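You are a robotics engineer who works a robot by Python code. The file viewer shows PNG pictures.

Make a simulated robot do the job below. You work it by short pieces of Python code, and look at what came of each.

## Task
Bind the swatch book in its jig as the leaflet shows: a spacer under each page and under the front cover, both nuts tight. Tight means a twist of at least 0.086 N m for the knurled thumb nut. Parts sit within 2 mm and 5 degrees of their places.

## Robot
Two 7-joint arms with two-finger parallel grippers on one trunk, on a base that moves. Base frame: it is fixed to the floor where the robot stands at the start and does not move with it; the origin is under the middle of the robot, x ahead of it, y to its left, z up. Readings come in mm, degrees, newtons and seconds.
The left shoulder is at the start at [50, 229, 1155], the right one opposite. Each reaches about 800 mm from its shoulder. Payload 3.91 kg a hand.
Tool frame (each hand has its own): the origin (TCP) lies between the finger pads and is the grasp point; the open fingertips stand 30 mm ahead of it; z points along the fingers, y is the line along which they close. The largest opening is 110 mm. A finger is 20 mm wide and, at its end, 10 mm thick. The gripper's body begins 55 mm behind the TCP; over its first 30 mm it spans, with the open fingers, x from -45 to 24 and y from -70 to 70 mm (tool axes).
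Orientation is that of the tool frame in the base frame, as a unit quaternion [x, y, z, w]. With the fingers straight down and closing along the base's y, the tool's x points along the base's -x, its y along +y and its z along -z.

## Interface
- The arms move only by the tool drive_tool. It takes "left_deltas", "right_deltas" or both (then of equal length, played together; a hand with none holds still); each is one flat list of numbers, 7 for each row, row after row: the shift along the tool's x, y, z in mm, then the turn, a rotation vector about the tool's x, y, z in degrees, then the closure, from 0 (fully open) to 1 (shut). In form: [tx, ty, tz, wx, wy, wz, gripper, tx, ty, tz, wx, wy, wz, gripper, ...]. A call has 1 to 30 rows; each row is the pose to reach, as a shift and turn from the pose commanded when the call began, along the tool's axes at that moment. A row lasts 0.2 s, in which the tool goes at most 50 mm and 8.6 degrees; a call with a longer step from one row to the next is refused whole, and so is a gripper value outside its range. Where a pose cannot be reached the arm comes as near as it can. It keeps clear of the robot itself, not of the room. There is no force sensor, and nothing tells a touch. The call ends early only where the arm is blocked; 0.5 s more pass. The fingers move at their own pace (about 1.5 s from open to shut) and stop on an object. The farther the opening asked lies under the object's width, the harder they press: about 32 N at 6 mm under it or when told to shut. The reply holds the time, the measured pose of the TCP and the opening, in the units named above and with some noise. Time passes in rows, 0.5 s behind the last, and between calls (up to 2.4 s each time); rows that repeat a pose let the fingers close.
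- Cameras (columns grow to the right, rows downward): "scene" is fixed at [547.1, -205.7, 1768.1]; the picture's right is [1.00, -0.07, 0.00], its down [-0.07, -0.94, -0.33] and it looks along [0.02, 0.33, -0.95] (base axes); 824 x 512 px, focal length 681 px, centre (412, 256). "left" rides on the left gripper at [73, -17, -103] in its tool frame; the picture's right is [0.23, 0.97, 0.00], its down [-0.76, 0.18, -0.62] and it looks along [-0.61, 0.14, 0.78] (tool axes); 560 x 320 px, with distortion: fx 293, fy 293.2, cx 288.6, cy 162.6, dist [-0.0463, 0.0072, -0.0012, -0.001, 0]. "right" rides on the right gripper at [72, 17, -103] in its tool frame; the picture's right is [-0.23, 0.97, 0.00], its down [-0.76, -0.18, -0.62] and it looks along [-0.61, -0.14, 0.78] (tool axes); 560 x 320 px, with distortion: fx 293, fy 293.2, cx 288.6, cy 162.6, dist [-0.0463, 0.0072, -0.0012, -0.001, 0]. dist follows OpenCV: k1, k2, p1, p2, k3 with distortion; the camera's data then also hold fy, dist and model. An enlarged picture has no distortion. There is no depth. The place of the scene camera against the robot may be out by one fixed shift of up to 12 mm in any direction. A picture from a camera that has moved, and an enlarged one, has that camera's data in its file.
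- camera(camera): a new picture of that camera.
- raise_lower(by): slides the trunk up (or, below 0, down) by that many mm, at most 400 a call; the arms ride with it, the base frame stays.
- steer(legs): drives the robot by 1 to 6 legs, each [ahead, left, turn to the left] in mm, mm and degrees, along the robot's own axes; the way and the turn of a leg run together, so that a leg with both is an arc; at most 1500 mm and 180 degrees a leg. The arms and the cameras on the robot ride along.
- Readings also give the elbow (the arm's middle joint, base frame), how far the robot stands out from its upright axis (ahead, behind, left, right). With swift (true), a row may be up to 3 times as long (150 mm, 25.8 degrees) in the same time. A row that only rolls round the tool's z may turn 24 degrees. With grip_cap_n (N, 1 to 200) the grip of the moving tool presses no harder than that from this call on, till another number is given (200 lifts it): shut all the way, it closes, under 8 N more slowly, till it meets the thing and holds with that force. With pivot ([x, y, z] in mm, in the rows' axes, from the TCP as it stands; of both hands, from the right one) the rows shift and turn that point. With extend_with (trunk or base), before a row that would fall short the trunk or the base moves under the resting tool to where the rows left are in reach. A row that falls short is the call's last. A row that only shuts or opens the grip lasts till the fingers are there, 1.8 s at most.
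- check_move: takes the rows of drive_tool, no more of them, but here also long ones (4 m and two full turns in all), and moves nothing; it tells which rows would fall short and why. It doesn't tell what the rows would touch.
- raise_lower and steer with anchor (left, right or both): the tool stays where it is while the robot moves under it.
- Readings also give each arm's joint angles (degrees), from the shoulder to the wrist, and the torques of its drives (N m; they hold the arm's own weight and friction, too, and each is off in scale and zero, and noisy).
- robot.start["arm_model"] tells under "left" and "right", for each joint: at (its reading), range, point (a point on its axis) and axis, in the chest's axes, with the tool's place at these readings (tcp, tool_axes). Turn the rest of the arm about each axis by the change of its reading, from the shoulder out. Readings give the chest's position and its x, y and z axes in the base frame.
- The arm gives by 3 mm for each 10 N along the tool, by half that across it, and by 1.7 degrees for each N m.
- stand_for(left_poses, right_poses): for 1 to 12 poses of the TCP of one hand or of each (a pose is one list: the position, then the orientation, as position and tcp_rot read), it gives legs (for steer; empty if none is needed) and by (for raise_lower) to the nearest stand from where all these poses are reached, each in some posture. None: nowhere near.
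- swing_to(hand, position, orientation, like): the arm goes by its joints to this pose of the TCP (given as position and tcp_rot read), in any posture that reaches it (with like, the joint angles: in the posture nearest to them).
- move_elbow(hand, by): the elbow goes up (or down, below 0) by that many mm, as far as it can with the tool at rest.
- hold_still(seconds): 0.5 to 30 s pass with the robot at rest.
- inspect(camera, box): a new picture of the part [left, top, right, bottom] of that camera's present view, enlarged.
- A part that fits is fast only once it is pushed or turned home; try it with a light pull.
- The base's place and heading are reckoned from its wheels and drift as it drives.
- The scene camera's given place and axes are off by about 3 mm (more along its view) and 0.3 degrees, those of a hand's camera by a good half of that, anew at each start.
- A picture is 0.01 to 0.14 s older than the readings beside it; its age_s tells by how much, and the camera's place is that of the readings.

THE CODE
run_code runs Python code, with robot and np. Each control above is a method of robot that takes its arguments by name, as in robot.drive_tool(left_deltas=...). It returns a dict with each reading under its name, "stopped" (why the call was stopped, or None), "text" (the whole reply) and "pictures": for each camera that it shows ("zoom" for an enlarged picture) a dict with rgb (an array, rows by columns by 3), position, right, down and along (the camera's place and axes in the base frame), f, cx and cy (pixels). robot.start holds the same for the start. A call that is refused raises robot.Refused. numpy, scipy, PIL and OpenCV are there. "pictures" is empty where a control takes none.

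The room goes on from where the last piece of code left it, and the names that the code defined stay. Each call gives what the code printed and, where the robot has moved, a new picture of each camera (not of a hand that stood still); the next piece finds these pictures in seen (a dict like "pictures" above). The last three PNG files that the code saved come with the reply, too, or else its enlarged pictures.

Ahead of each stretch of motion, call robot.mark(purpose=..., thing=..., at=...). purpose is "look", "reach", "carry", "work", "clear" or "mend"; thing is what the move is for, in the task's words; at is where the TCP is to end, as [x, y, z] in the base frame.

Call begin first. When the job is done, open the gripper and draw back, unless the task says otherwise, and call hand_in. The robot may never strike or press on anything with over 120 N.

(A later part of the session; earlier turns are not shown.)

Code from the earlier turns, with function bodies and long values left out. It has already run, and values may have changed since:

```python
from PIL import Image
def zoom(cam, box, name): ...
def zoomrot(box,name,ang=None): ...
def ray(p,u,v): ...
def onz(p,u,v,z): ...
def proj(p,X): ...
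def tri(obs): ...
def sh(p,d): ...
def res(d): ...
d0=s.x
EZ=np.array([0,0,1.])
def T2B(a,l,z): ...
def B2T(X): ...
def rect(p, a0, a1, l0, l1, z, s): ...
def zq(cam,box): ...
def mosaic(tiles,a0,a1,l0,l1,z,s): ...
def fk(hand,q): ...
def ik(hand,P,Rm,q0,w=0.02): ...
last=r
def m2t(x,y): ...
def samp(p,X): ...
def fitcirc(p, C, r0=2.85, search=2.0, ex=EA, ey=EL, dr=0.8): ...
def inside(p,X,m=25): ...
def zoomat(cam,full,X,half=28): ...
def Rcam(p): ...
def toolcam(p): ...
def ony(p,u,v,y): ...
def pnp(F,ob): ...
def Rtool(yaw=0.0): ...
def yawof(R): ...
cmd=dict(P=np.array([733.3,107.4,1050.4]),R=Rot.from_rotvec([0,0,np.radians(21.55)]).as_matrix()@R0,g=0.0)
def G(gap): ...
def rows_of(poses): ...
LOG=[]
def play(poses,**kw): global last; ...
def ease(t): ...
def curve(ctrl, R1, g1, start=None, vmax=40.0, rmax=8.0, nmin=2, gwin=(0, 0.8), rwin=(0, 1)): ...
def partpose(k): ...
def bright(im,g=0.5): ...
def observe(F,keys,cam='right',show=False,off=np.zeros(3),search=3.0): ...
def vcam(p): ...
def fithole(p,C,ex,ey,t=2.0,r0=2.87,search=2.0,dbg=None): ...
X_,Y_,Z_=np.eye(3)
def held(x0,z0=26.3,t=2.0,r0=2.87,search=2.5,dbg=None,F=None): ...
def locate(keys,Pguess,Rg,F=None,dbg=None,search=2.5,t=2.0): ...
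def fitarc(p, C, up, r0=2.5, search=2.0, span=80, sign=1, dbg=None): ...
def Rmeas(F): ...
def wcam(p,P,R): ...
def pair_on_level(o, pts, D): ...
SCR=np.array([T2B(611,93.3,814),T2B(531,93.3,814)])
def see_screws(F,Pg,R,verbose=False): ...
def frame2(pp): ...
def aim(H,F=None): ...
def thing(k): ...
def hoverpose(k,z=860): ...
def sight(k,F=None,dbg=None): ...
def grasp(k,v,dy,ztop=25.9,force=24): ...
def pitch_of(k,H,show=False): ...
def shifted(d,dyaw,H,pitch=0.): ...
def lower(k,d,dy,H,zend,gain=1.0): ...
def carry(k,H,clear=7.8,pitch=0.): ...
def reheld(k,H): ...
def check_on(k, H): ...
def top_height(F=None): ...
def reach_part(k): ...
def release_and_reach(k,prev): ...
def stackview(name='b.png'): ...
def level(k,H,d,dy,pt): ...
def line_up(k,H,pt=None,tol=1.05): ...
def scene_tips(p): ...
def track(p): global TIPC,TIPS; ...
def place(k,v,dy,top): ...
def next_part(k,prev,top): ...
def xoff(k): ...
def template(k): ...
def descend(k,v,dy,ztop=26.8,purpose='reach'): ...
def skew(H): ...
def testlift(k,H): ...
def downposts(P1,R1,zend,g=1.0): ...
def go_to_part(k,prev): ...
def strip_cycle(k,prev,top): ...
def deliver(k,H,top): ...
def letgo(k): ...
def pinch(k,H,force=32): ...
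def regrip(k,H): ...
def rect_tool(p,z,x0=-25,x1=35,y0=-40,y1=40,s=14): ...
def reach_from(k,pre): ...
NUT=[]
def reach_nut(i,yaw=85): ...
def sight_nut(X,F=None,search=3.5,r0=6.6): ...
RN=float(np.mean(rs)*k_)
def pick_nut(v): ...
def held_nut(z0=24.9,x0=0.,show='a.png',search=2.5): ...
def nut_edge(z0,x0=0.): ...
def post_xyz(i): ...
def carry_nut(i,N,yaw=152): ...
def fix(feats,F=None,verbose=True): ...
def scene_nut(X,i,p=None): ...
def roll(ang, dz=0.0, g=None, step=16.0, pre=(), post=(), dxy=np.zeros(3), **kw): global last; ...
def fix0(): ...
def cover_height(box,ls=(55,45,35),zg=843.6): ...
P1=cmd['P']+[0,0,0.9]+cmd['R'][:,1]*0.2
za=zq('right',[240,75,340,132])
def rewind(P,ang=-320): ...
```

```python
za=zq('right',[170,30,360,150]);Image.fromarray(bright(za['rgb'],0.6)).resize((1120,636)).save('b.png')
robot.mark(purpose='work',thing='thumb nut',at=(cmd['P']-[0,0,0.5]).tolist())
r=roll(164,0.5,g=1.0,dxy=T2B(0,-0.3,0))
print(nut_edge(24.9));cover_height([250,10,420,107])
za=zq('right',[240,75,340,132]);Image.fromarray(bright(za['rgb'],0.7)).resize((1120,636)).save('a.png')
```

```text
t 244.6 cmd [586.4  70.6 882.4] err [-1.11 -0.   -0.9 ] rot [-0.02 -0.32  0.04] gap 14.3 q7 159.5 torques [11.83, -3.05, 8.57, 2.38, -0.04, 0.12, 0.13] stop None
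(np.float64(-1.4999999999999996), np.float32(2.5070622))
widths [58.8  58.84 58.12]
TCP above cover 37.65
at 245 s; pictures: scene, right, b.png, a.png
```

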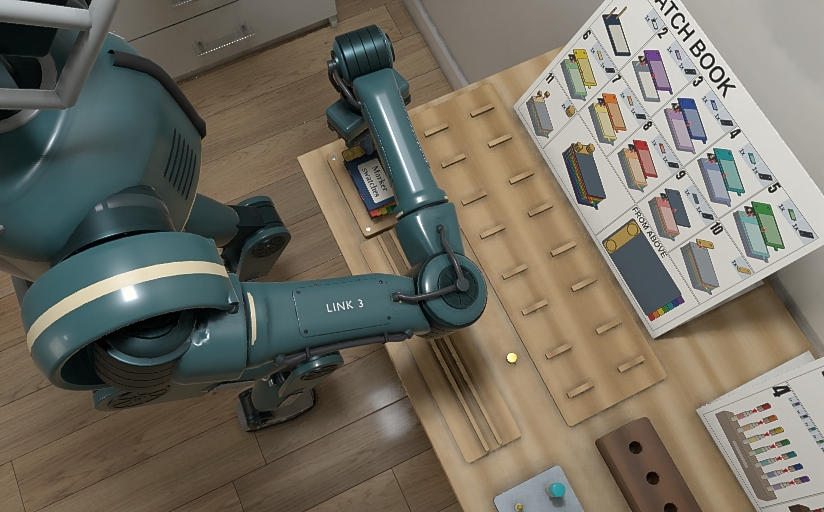

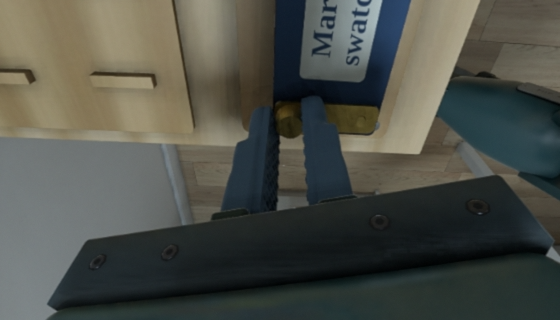

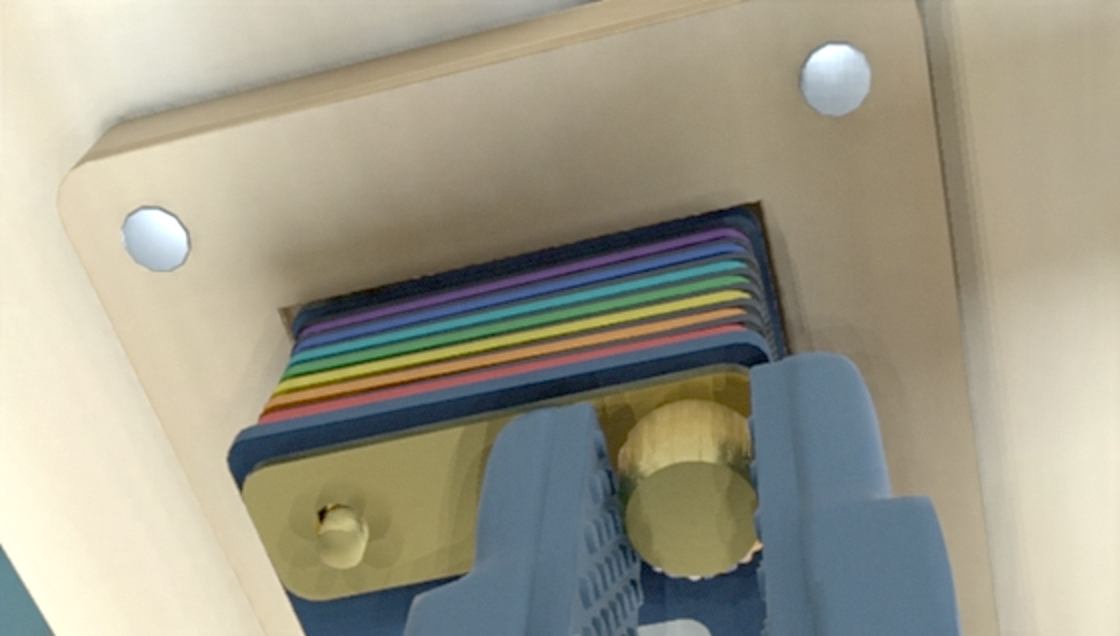

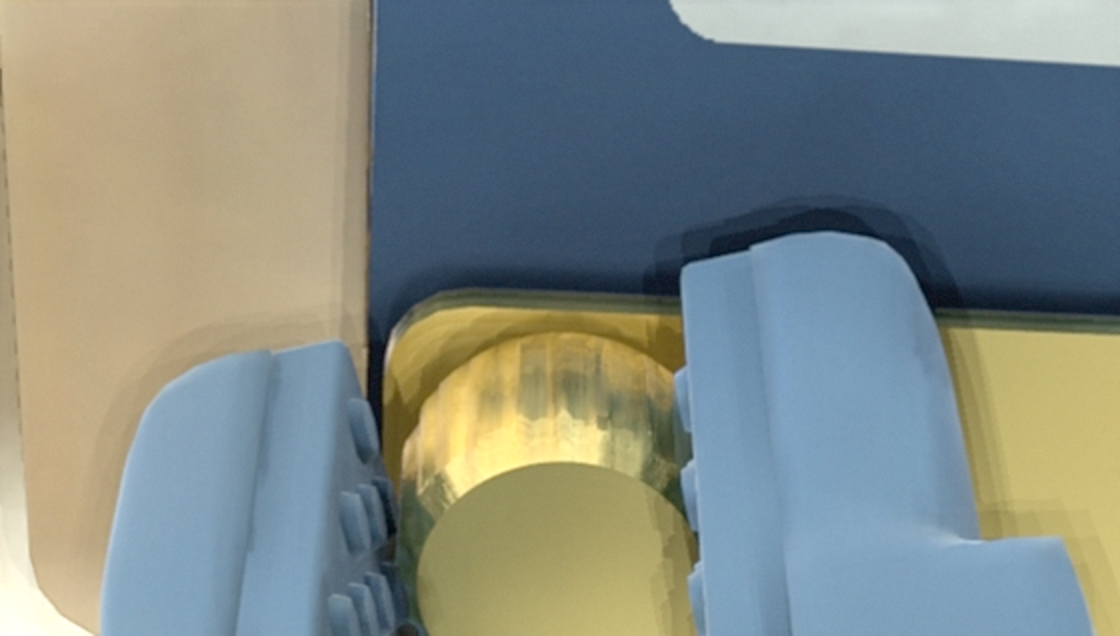

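```python
zb=sh(zq('scene',[320,130,450,235]),d0);Image.fromarray(bright(zb['rgb'],0.6)).save('b.png')
za=zq('right',[225,0,440,150]);Image.fromarray(bright(za['rgb'],0.6)).resize((1120,636)).save('a.png')
Image.fromarray(bright(rect(zb,520,620,-55,105,843.6,7),0.6)).save('c.png')
print(last['text'])
print([r_['right_joint torques'][6] for c_,r_ in LOG[-60:]])
```

```text
time_s: 244.6
left_position: [459.3, 508.7, 1061.7]
left_tcp_rot: [-0.187, 0.982, 0.0, 0.0]
left_finger_gap: 109.8
left_joint angles: [93.3, 57.8, -75.5, 115.2, -80.8, 104.8, -121.1]
left_joint torques: [10.72, -1.38, 5.96, -1.15, 0.0, -0.1, -0.01]
left_elbow: [215.4, 666.7, 1170.3]
right_position: [518.2, 281.1, 881.5]
right_tcp_rot: [0.897, -0.441, 0.002, -0.002]
right_finger_gap: 14.3
right_joint angles: [64.4, 13.9, -78.7, 104.1, -113.4, 100.0, 159.5]
right_joint torques: [11.83, -3.05, 8.57, 2.38, -0.04, 0.12, 0.13]
right_elbow: [589.1, -8.5, 1027.1]
right joints allow a turn about the tool's z of: [20.0, -330.0]
trunk travel left (down, up): [-375.0, 128.0]
robot x, y, heading: [180.9, 138.1, 21.5]
stands out: [444.0, 295.0, 547.0, 339.0]
chest position: [177.5, 136.3, 1156.1]
chest axes: [[0.9299, 0.3678, 0.0], [-0.3678, 0.9299, 0.0], [0.0, 0.0, 1.0]]
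[0.09, 0.11, 0.02, 0.05, 0.07, 0.09, 0.09, 0.08, 0.08, 0.05, 0.1, 0.07, 0.1, 0.1, 0.05, 0.13, 0.09, 0.08, 0.11, 0.04, 0.08, 0.08, 0.09, 0.11, 0.08, 0.12, 0.06, 0.12, 0.13, 0.07, 0.1, 0.08, 0.01, 0.13, 0.1, 0.1, 0.06, 0.04, 0.09, 0.09, 0.14, 0.08, 0.01, 0.07, 0.09, 0.11, 0.09, 0.08, 0.08, 0.07, 0.1, 0.1, 0.08, 0.08, 0.07, 0.07, 0.09, 0.08, 0.11, 0.13]
at 248 s; pictures: b.png, a.png, c.png
```

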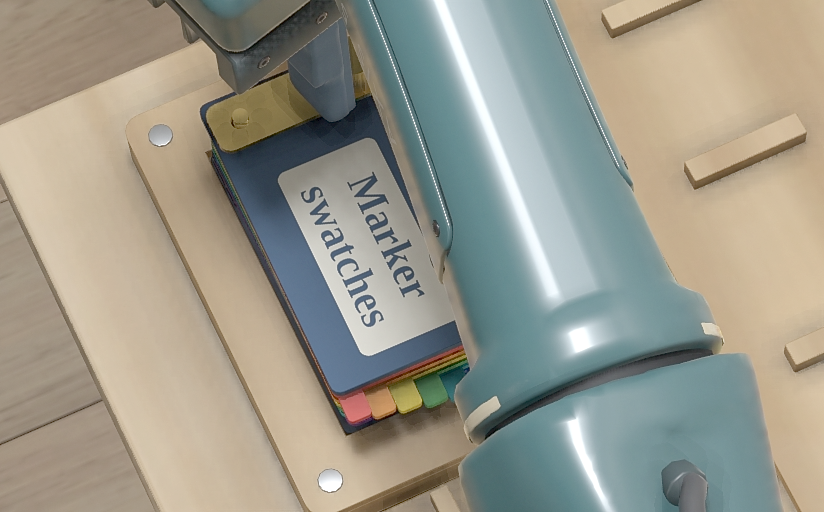

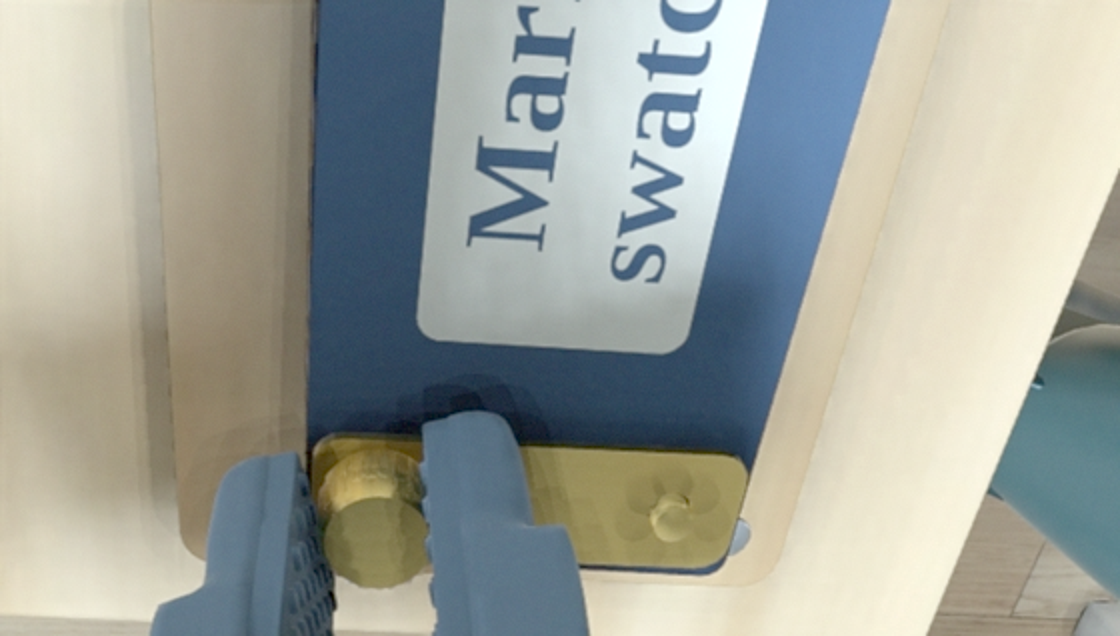

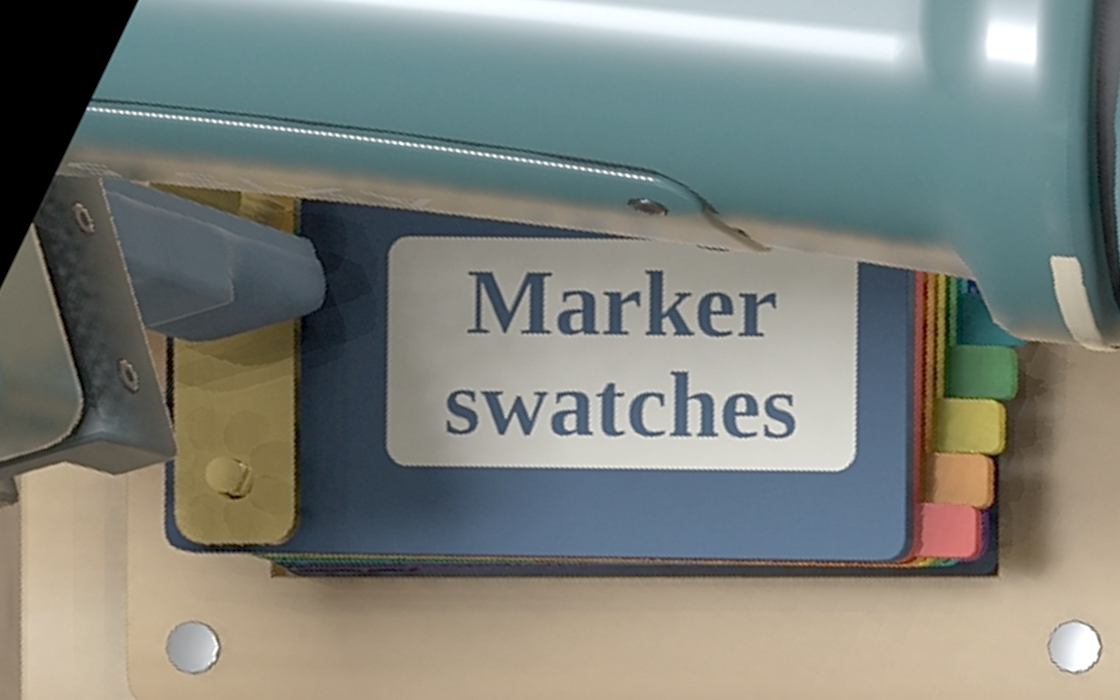

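```python
r=rewind(T2B(586.6,70.7,882.6),-250)
def nutpic(): return bright(zq('right',[258,98,322,140])['rgb'],0.6)
pics=[nutpic()]
robot.mark(purpose='work',thing='thumb nut',at=cmd['P'].tolist())
r=roll(86,0.3,g=1.0);pics.append(nutpic());P,R=fix0()
Image.fromarray(np.hstack(pics)).save('a.png')
```

```text
t 252.7 cmd [586.6  70.7 882.6] err [ 0.55 -0.3  -1.7 ] rot [-0.11  0.03  0.12] gap 14.3 q7 -85.8 torques [12.85, -1.54, 8.72, 0.84, -0.02, 0.13, 0.04] stop None
t 254.6 cmd [586.6  70.7 882.3] err [ 0.77 -0.82 -1.6 ] rot [0.03 0.16 0.  ] gap 14.3 q7 -0.8 torques [12.85, -0.74, 9.4, 1.16, -0.17, 0.09, 0.11] stop None
TCP by two screws [590.31  69.9  881.36] minus cmd [ 3.71 -0.8  -0.94]
at 255 s; pictures: scene, right, a.png
```

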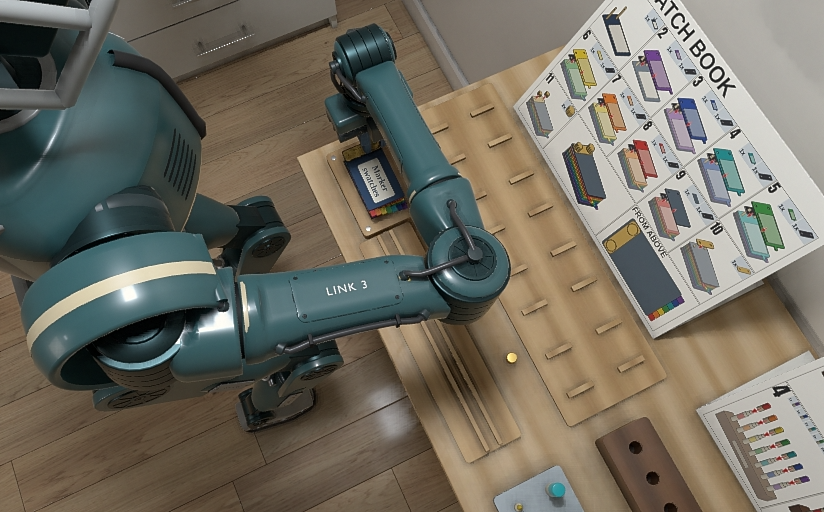

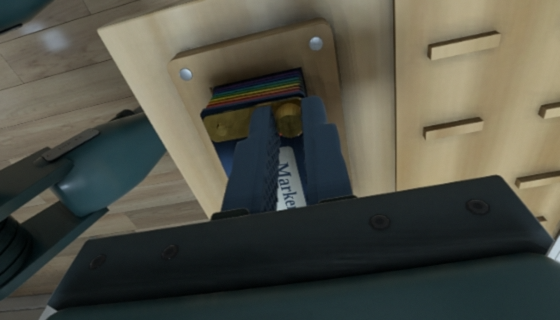

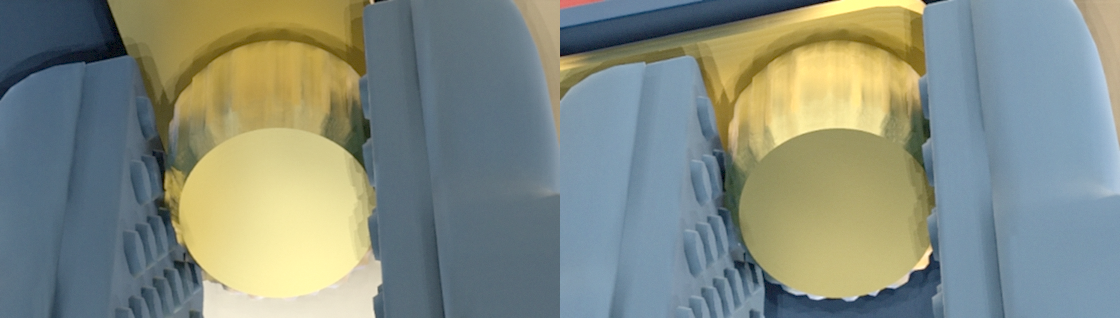

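```python
def knurl(N0=(-0.7,0,24.0),show=None):
    z=vcam(zq('right',[258,98,322,140]));X=np.array(N0,float)
    C,r_,e,_=fitcirc(z,X,r0=RN,search=2.0,ex=X_,ey=Y_,dr=0.3)
    th=np.radians(np.arange(120,240,0.5));rr=np.arange(6.3,7.6,0.025)
    U=np.stack([np.cos(th),np.sin(th),0*th],1)
    im=samp(z,C+rr[:,None,None]*U[None])
    th2=np.radians(np.arange(-70,50,0.5));U2=np.stack([np.cos(th2),np.sin(th2),0*th2],1)
    im2=samp(z,C+7.35*U2[None]+np.linspace(0.3,11,52)[:,None,None]*Z_)
    return np.vstack([bright(im,0.6),bright(im2,0.8)]),C
kn=[knurl()[0]]
Image.fromarray(np.vstack(kn)).resize((960,416)).save('a.png')
pB=sh(zq('scene',[495,347,527,367]),d0)
C,r_,e,_=fitcirc(pB,NUT[1],r0=6.6,search=1,dr=0.3);th=np.radians(np.arange(0,360,0.5))
prof=samp(pB,C+7.25*np.stack([np.cos(th),np.sin(th),0*th],1)-0.8*EZ);prof=prof[:,0]-prof[:,2]
sp=np.abs(np.fft.rfft(prof));print([(i,int(sp[i])) for i in np.argsort(-sp[12:60])[:4]+12])
```

```text
[(np.int64(24), 2837), (np.int64(23), 2264), (np.int64(25), 1187), (np.int64(17), 928)]
at 258 s; pictures: a.png
```

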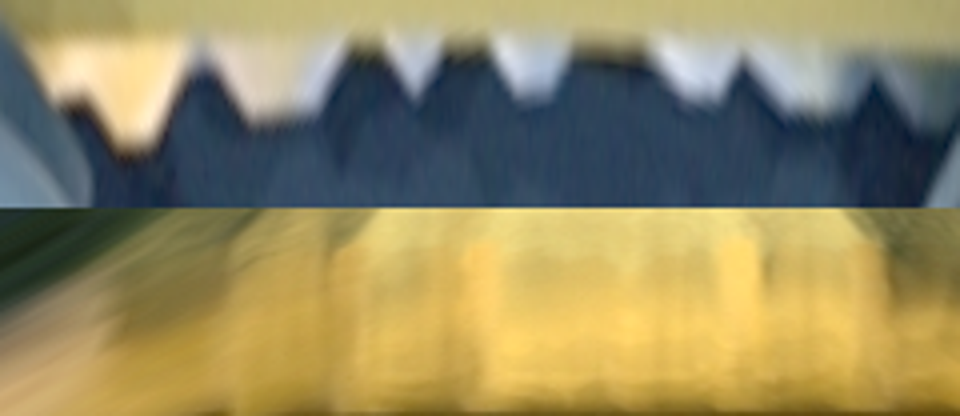

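```python
robot.mark(purpose='work',thing='thumb nut',at=cmd['P'].tolist())
r=roll(52,0.2,g=1.0,step=13);k_,C=knurl();kn.append(k_);print(C)
Image.fromarray(np.vstack([k[:52] for k in kn])).resize((960,208*len(kn))).save('a.png')
```

```text
t 259.5 cmd [586.6  70.7 882.1] err [ 0.36 -0.76 -1.6 ] rot [ 0.1   0.13 -0.01] gap 14.3 q7 50.5 torques [12.41, -1.41, 8.83, 1.5, -0.18, 0.21, 0.08] stop None
[-0.22 -0.09 24.  ]
at 260 s; pictures: scene, right, a.png
```

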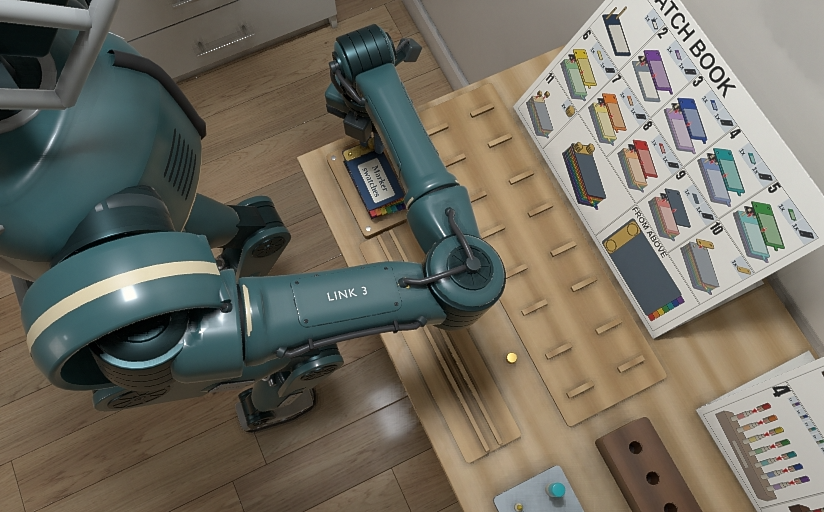

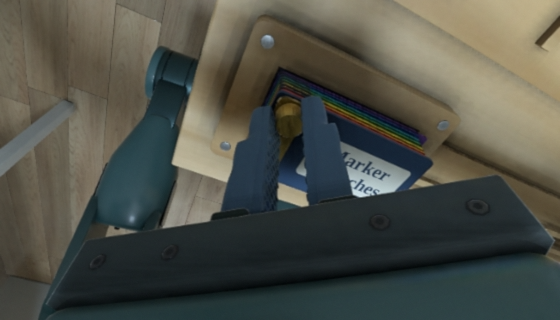

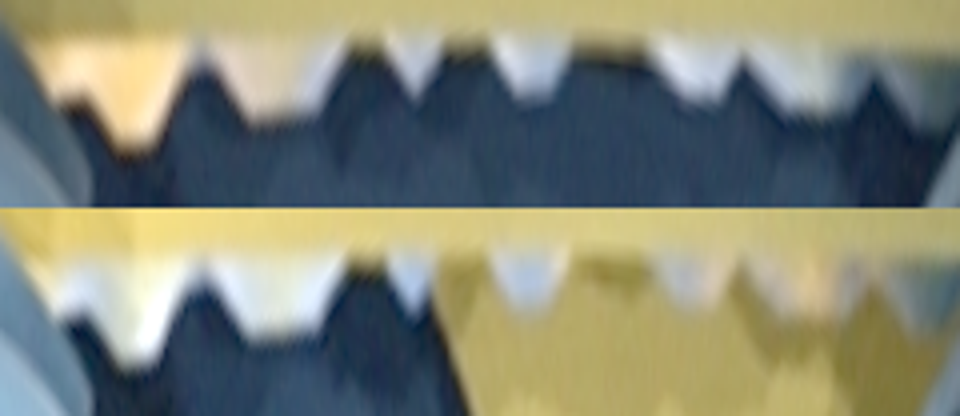

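```python
za=zq('right',[245,70,343,126]);Image.fromarray(bright(za['rgb'],0.55)).resize((1120,636),Image.BICUBIC).save('a.png')
zb_=zq('right',[245,45,455,165]);Image.fromarray(bright(zb_['rgb'],0.55)).resize((1120,636),Image.BICUBIC).save('b.png')
SCR2=T2B(611,93.3-130,814)
P,R=fix([('screw',SCR[0]),('screw',SCR[1]),('screw',SCR2)])
print(B2T(P+R@np.array([-0.22,-0.09,24.])),B2T(post_xyz(0)))
zb=sh(zq('scene',[335,130,420,183]),d0);Image.fromarray(bright(zb['rgb'],0.6)).save('c.png')
```

```text
screw [0.34 0.18 0.  ] 3.7 0.046
  screw [0.77 0.13 0.  ] 3.77 0.066
  screw [0.7  0.55 0.  ] 3.81 0.027
TCP [590.17  69.92 881.28] minus cmd [ 3.57 -0.78 -0.82] minus reading [-0.39 -0.13  0.46] res 2.2 yaw -51.7
[589.87  69.84 857.28] [590.27  70.01 849.7 ]
at 264 s; pictures: a.png, b.png, c.png
```

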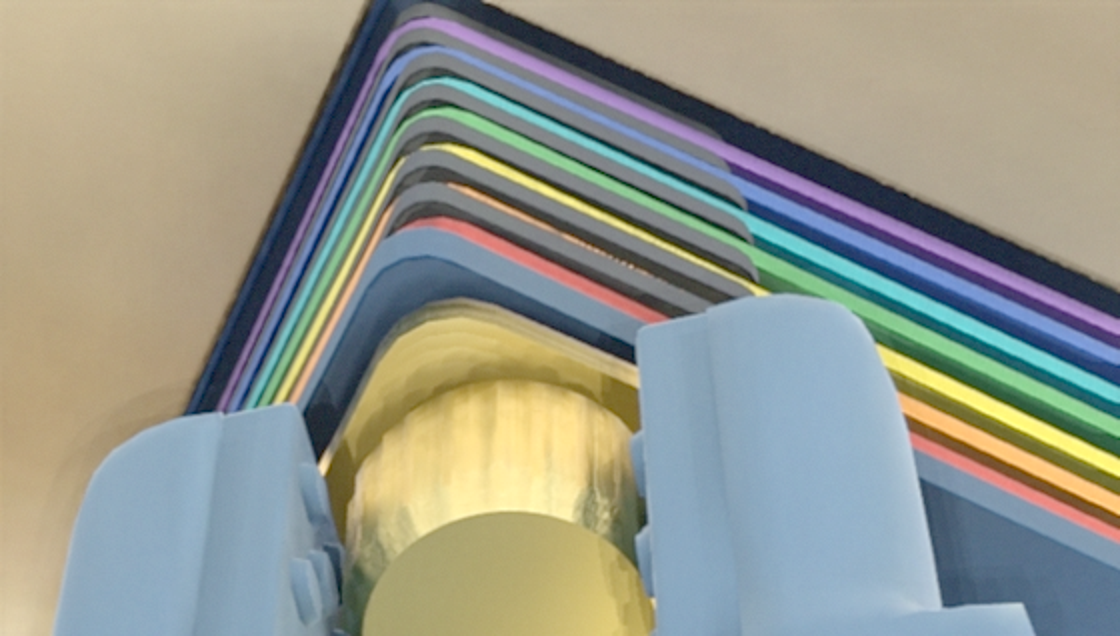

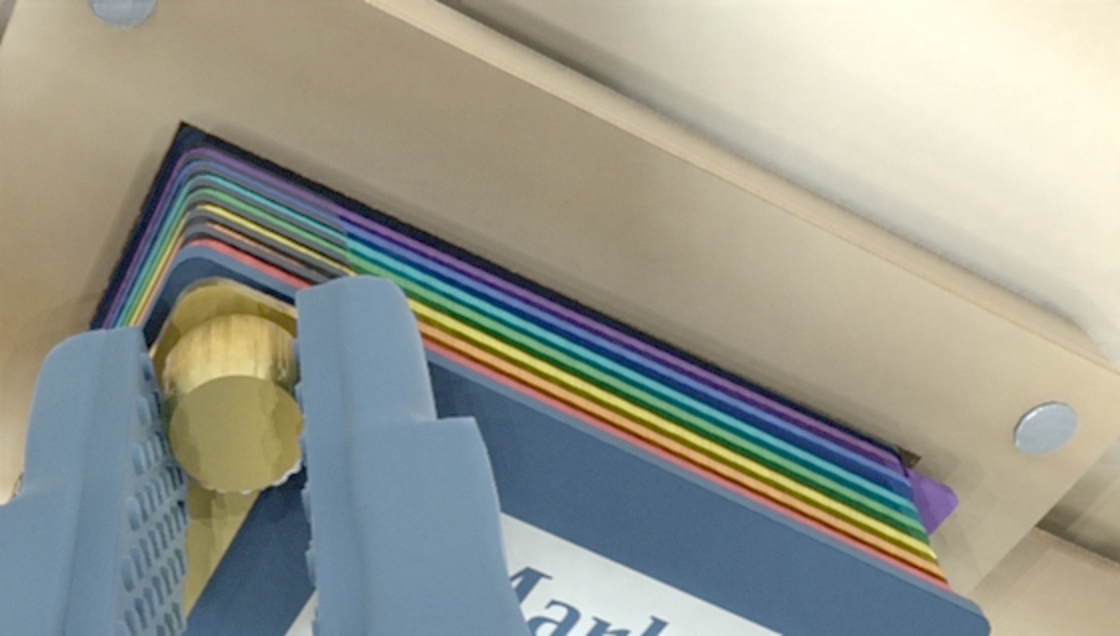

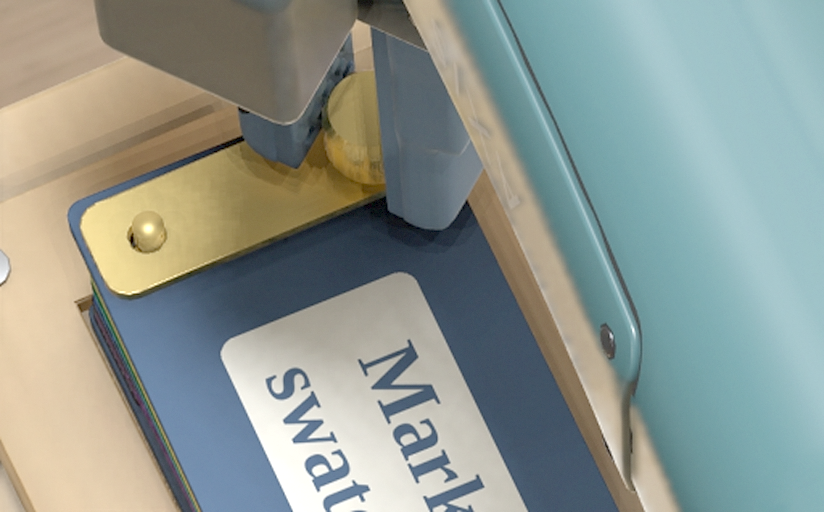

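```python
robot.mark(purpose='work',thing='thumb nut',at=(cmd['P']-[0,0,1.2]).tolist())
r=roll(110,1.2,g=1.0,step=14);k_,C=knurl();kn.append(k_);print(C)
cover_height([250,10,420,107])
Image.fromarray(np.vstack([k[:52] for k in kn])).resize((960,208*len(kn))).save('a.png')
```

```text
t 266.3 cmd [586.6  70.7 880.9] err [-1.37  0.57  0.1 ] rot [ 0.4  -0.09 -0.17] gap 14.3 q7 157.3 torques [11.67, -0.35, 7.78, 2.04, -0.07, 0.71, 0.13] stop None
[-0.25 -0.11 24.  ]
widths [58.88 58.86 58.66]
TCP above cover 35.31
at 266 s; pictures: scene, right, a.png
```

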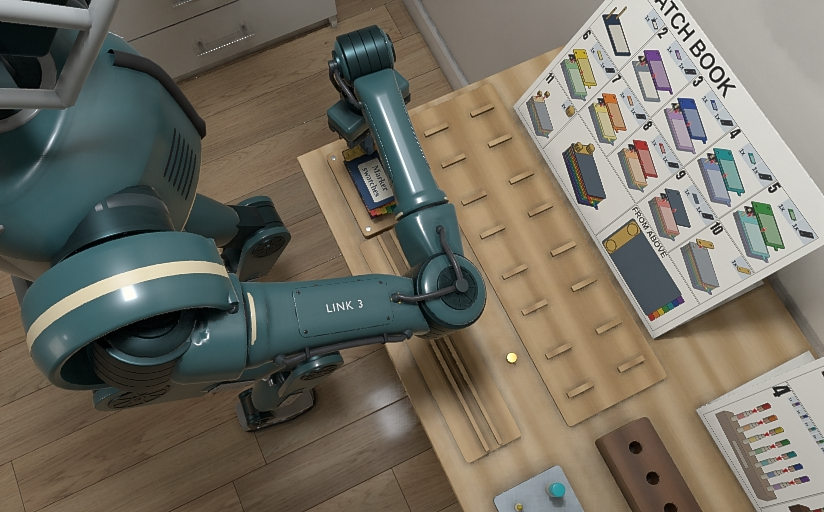

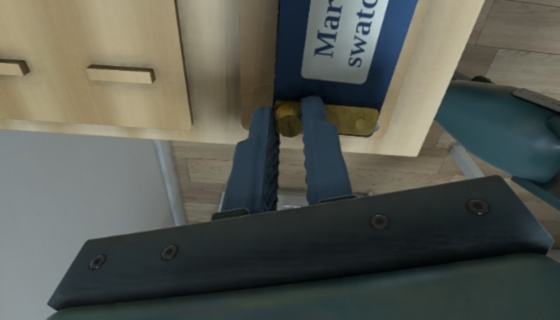

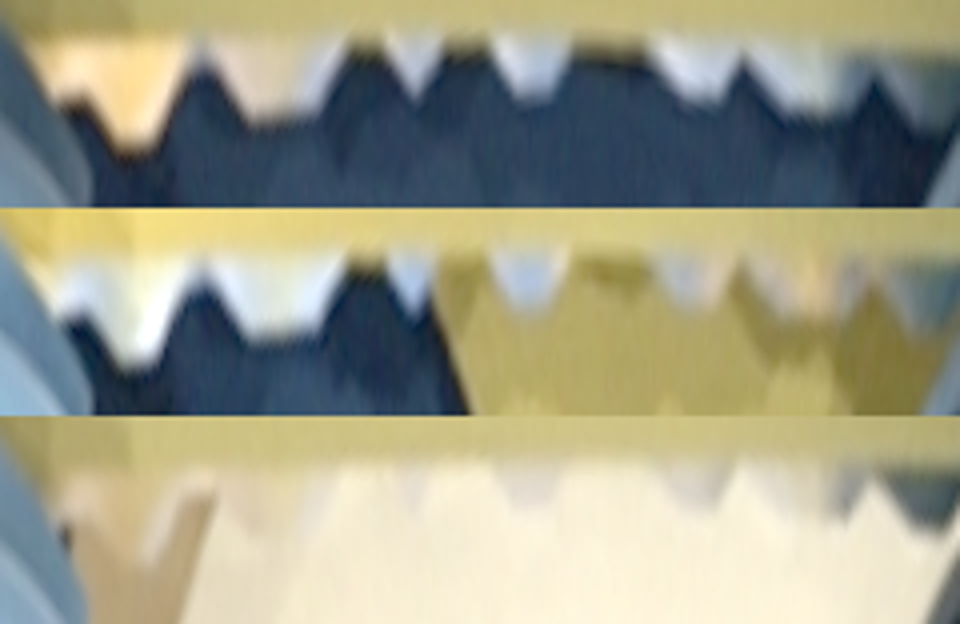

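```python
zb=sh(zq('scene',[320,130,450,235]),d0);Image.fromarray(bright(zb['rgb'],0.6)).save('b.png')
robot.mark(purpose='work',thing='thumb nut',at=cmd['P'].tolist())
r=play([(cmd['P'].copy(),cmd['R'].copy(),G(23))]);print(r['right_joint torques'])
N2=held_nut(24.0,search=3);cover_height([250,10,420,107])
zb=sh(zq('scene',[320,130,450,235]),d0);Image.fromarray(bright(zb['rgb'],0.6)).save('c.png')
```

```text
t 267.4 cmd [586.6  70.7 880.9] err [0.93 0.95 0.  ] rot [0.08 0.08 0.24] gap 23.5 stop None
[12.51, -2.33, 8.14, 2.68, -0.07, 0.06, 0.03]
nut top in tool [-1.55  0.02 24.  ] r 6.647 e 0.026 by size [-0.8   0.19 22.77]
widths [58.86 59.22 58.6 ]
TCP above cover 34.93
at 267 s; pictures: scene, right, b.png, a.png, c.png
```

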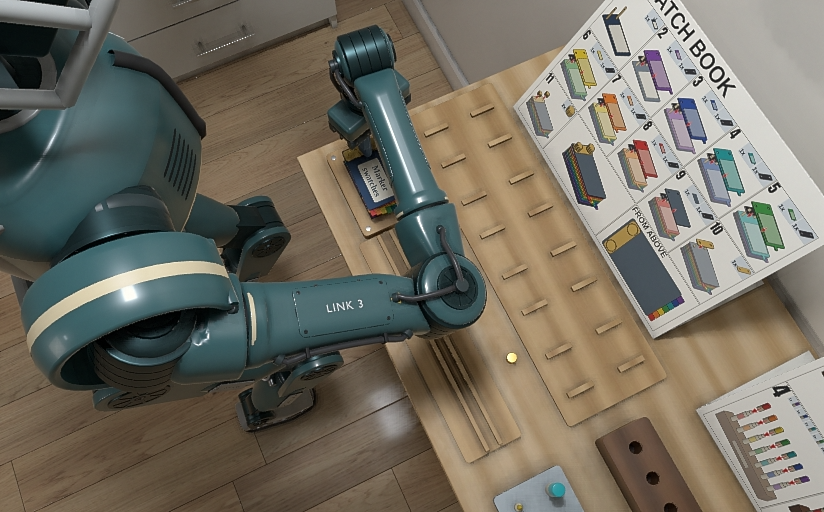

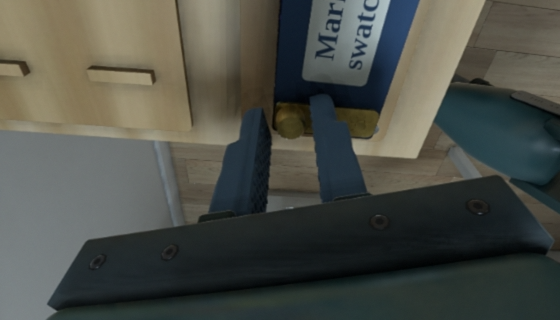

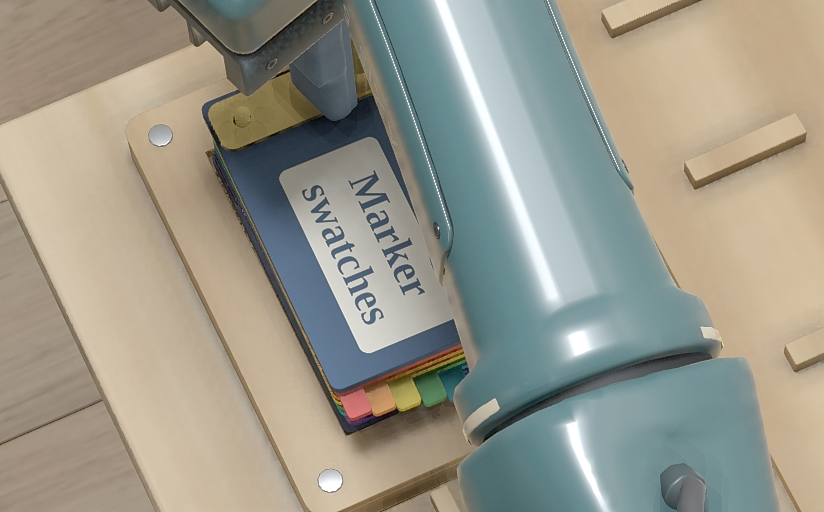

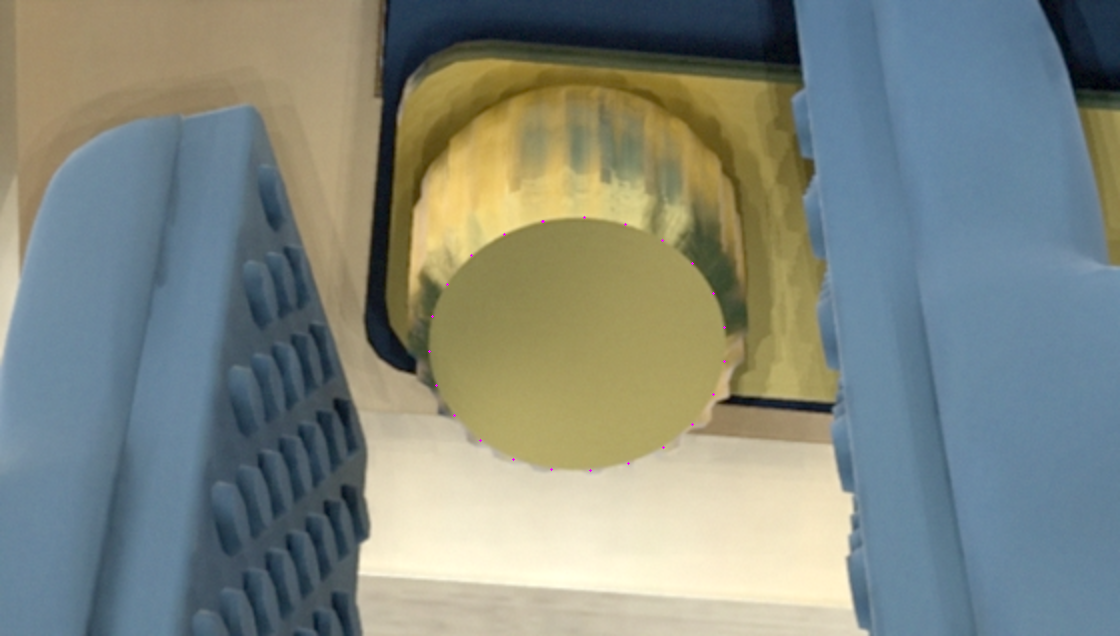

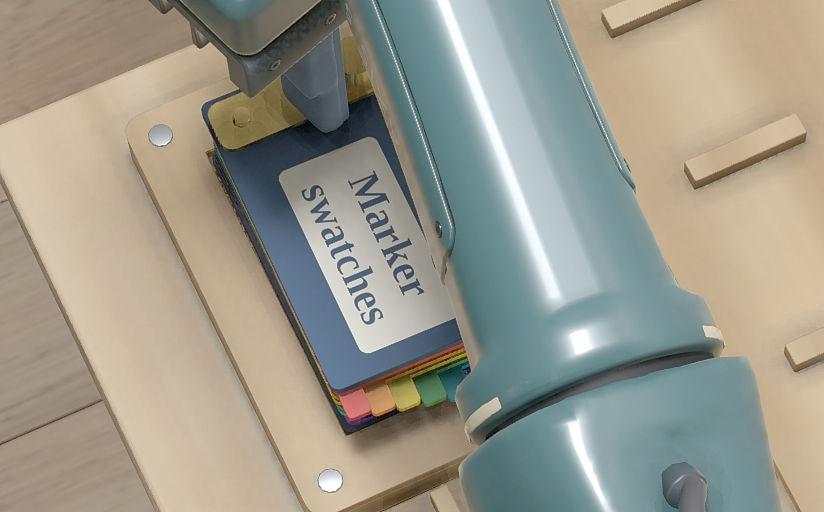

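```python
r=rewind(T2B(586.6,70.6,882.2),-318)
kn=[knurl()[0]]
r=roll(156,1.1,g=1.0);k_,C=knurl();kn.append(k_);print(C);P,R=fix0()
Image.fromarray(np.vstack([k[:52] for k in kn])).resize((960,208*len(kn))).save('a.png')
```

```text
t 271.8 cmd [586.6  70.6 882.2] err [-0.85  0.35  0.2 ] rot [-0.11 -0.04  0.29] gap 14.3 q7 -155.4 torques [12.82, -0.88, 8.63, 1.15, -0.06, 0.08, 0.05] stop None
t 274.5 cmd [586.6  70.6 881.1] err [0.56 1.19 0.5 ] rot [0.09 0.06 0.  ] gap 14.2 q7 -0.5 torques [12.14, 0.91, 7.79, 1.24, -0.16, 0.89, 0.13] stop None
[-0.74  0.11 24.  ]
TCP by two screws [590.48  70.8  882.02] minus cmd [3.88 0.2  0.92]
at 275 s; pictures: scene, right, a.png
```

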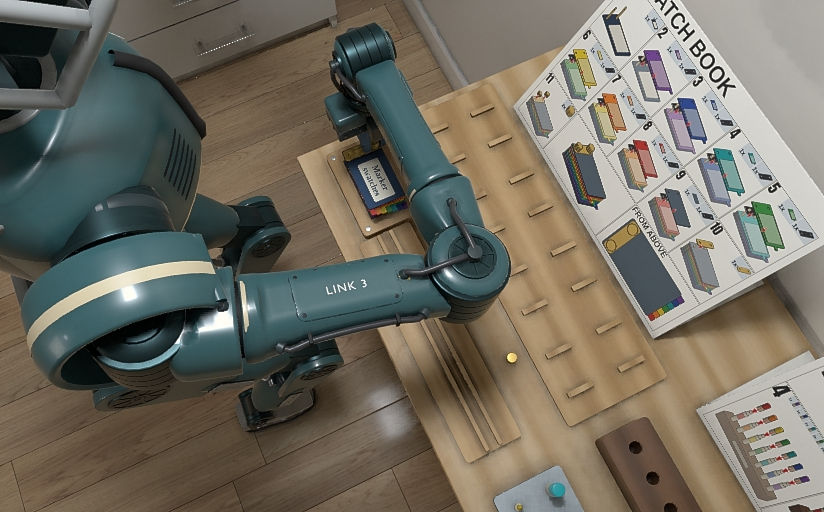

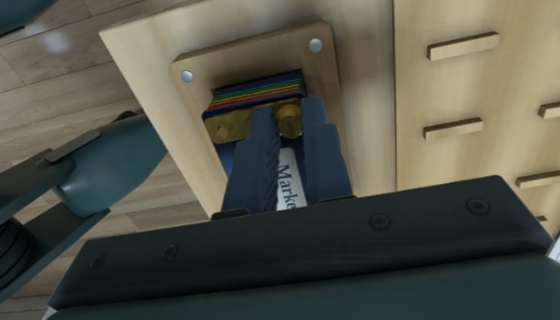

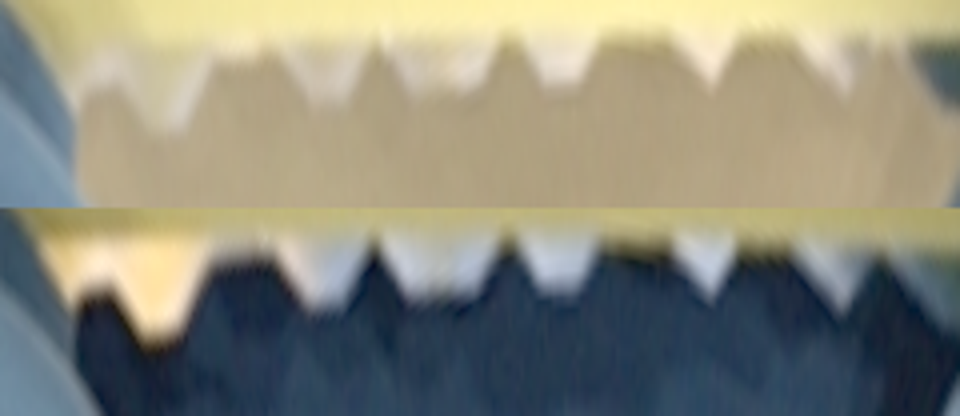

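```python
robot.mark(purpose='work',thing='thumb nut',at=(cmd['P']-[0,0,0.3]).tolist())
r=roll(163,0.3,g=1.0,dxy=T2B(0,0.5,0));k_,C=knurl();kn.append(k_);print(C)
Image.fromarray(np.vstack([k[:52] for k in kn])).resize((960,208*len(kn))).save('a.png')
za=zq('right',[250,85,400,170]);Image.fromarray(bright(za['rgb'],0.6)).resize((1120,636)).save('b.png')
```

```text
t 277.4 cmd [586.6  71.1 880.8] err [ 0.79 -1.44 -0.1 ] rot [-0.  -0.  -0.3] gap 14.2 q7 158.6 torques [10.88, -1.9, 7.3, 2.01, -0.1, 0.34, 0.14] stop None
[-0.72  0.05 24.  ]
at 277 s; pictures: scene, right, a.png, b.png
```

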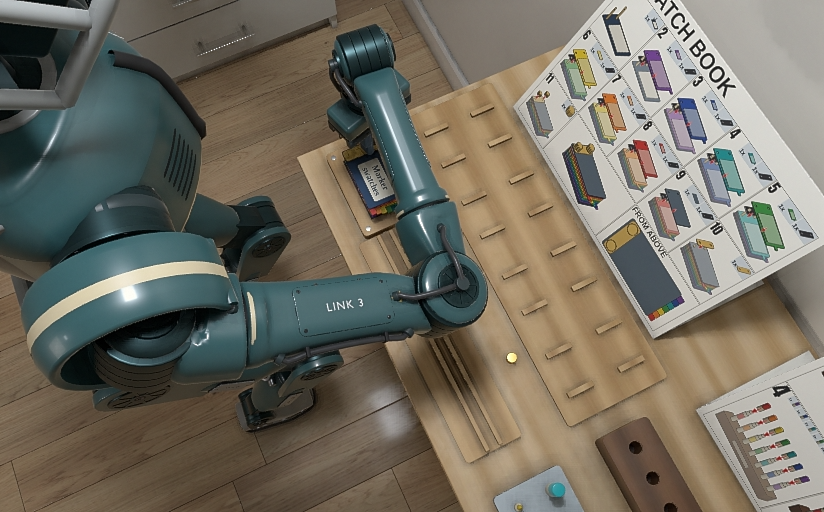

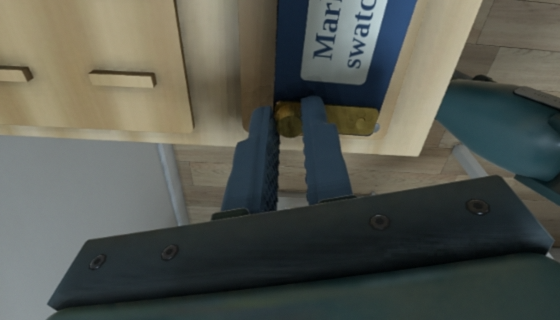

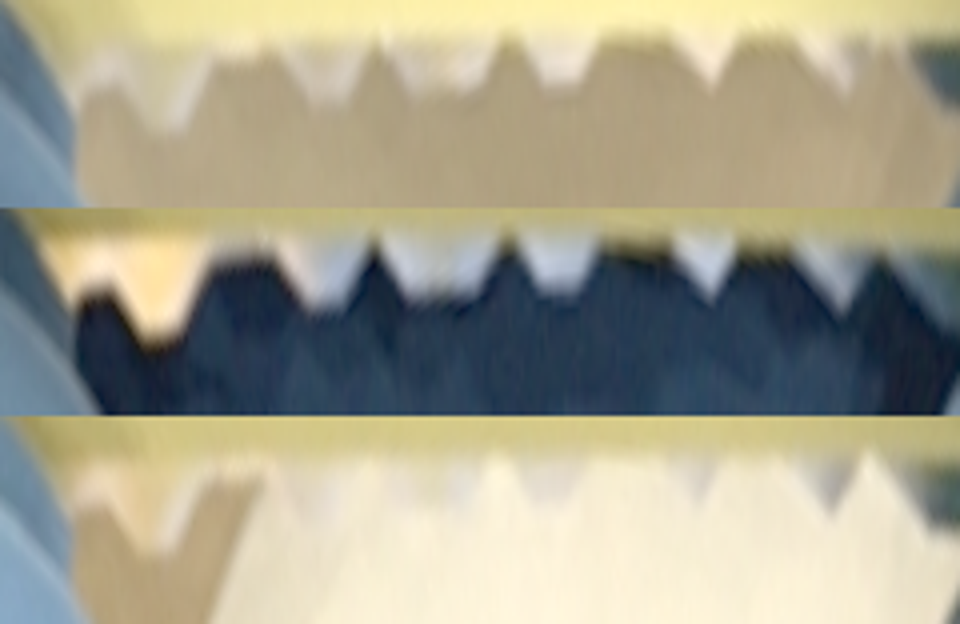

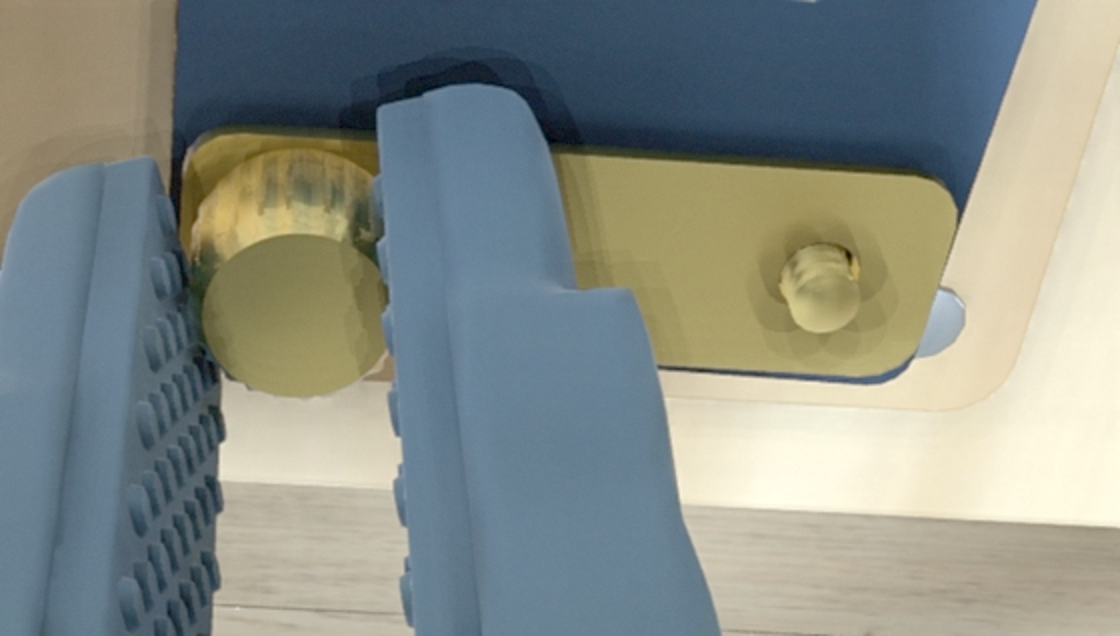

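```python
r=rewind(T2B(586.6,71.0,881.8),-250)
kn=[knurl()[0]]
r=roll(88,0.9,g=1.0,step=13);k_,C=knurl();kn.append(k_);print(C);P,R=fix0()
Image.fromarray(np.vstack([k[:52] for k in kn])).resize((960,208*len(kn))).save('a.png')
za=zq('right',[170,30,360,150]);Image.fromarray(bright(za['rgb'],0.6)).resize((1120,636)).save('b.png')
```

```text
t 281.5 cmd [586.6  71.  881.8] err [ 0.33 -1.16 -1.4 ] rot [0.3  0.29 0.04] gap 14.6 q7 -86.7 torques [12.48, 0.42, 9.0, 0.53, -0.19, 0.28, 0.13] stop None
t 283.4 cmd [586.6  71.  880.9] err [-0.83 -0.27  0.7 ] rot [ 0.06 -0.1   0.18] gap 14.2 q7 0.3 torques [12.37, -1.93, 9.0, 1.27, -0.03, 0.11, 0.19] stop None
[-0.78  0.06 24.  ]
TCP by two screws [590.23  70.67 880.66] minus cmd [ 3.63 -0.33 -0.24]
at 284 s; pictures: scene, right, a.png, b.png
```

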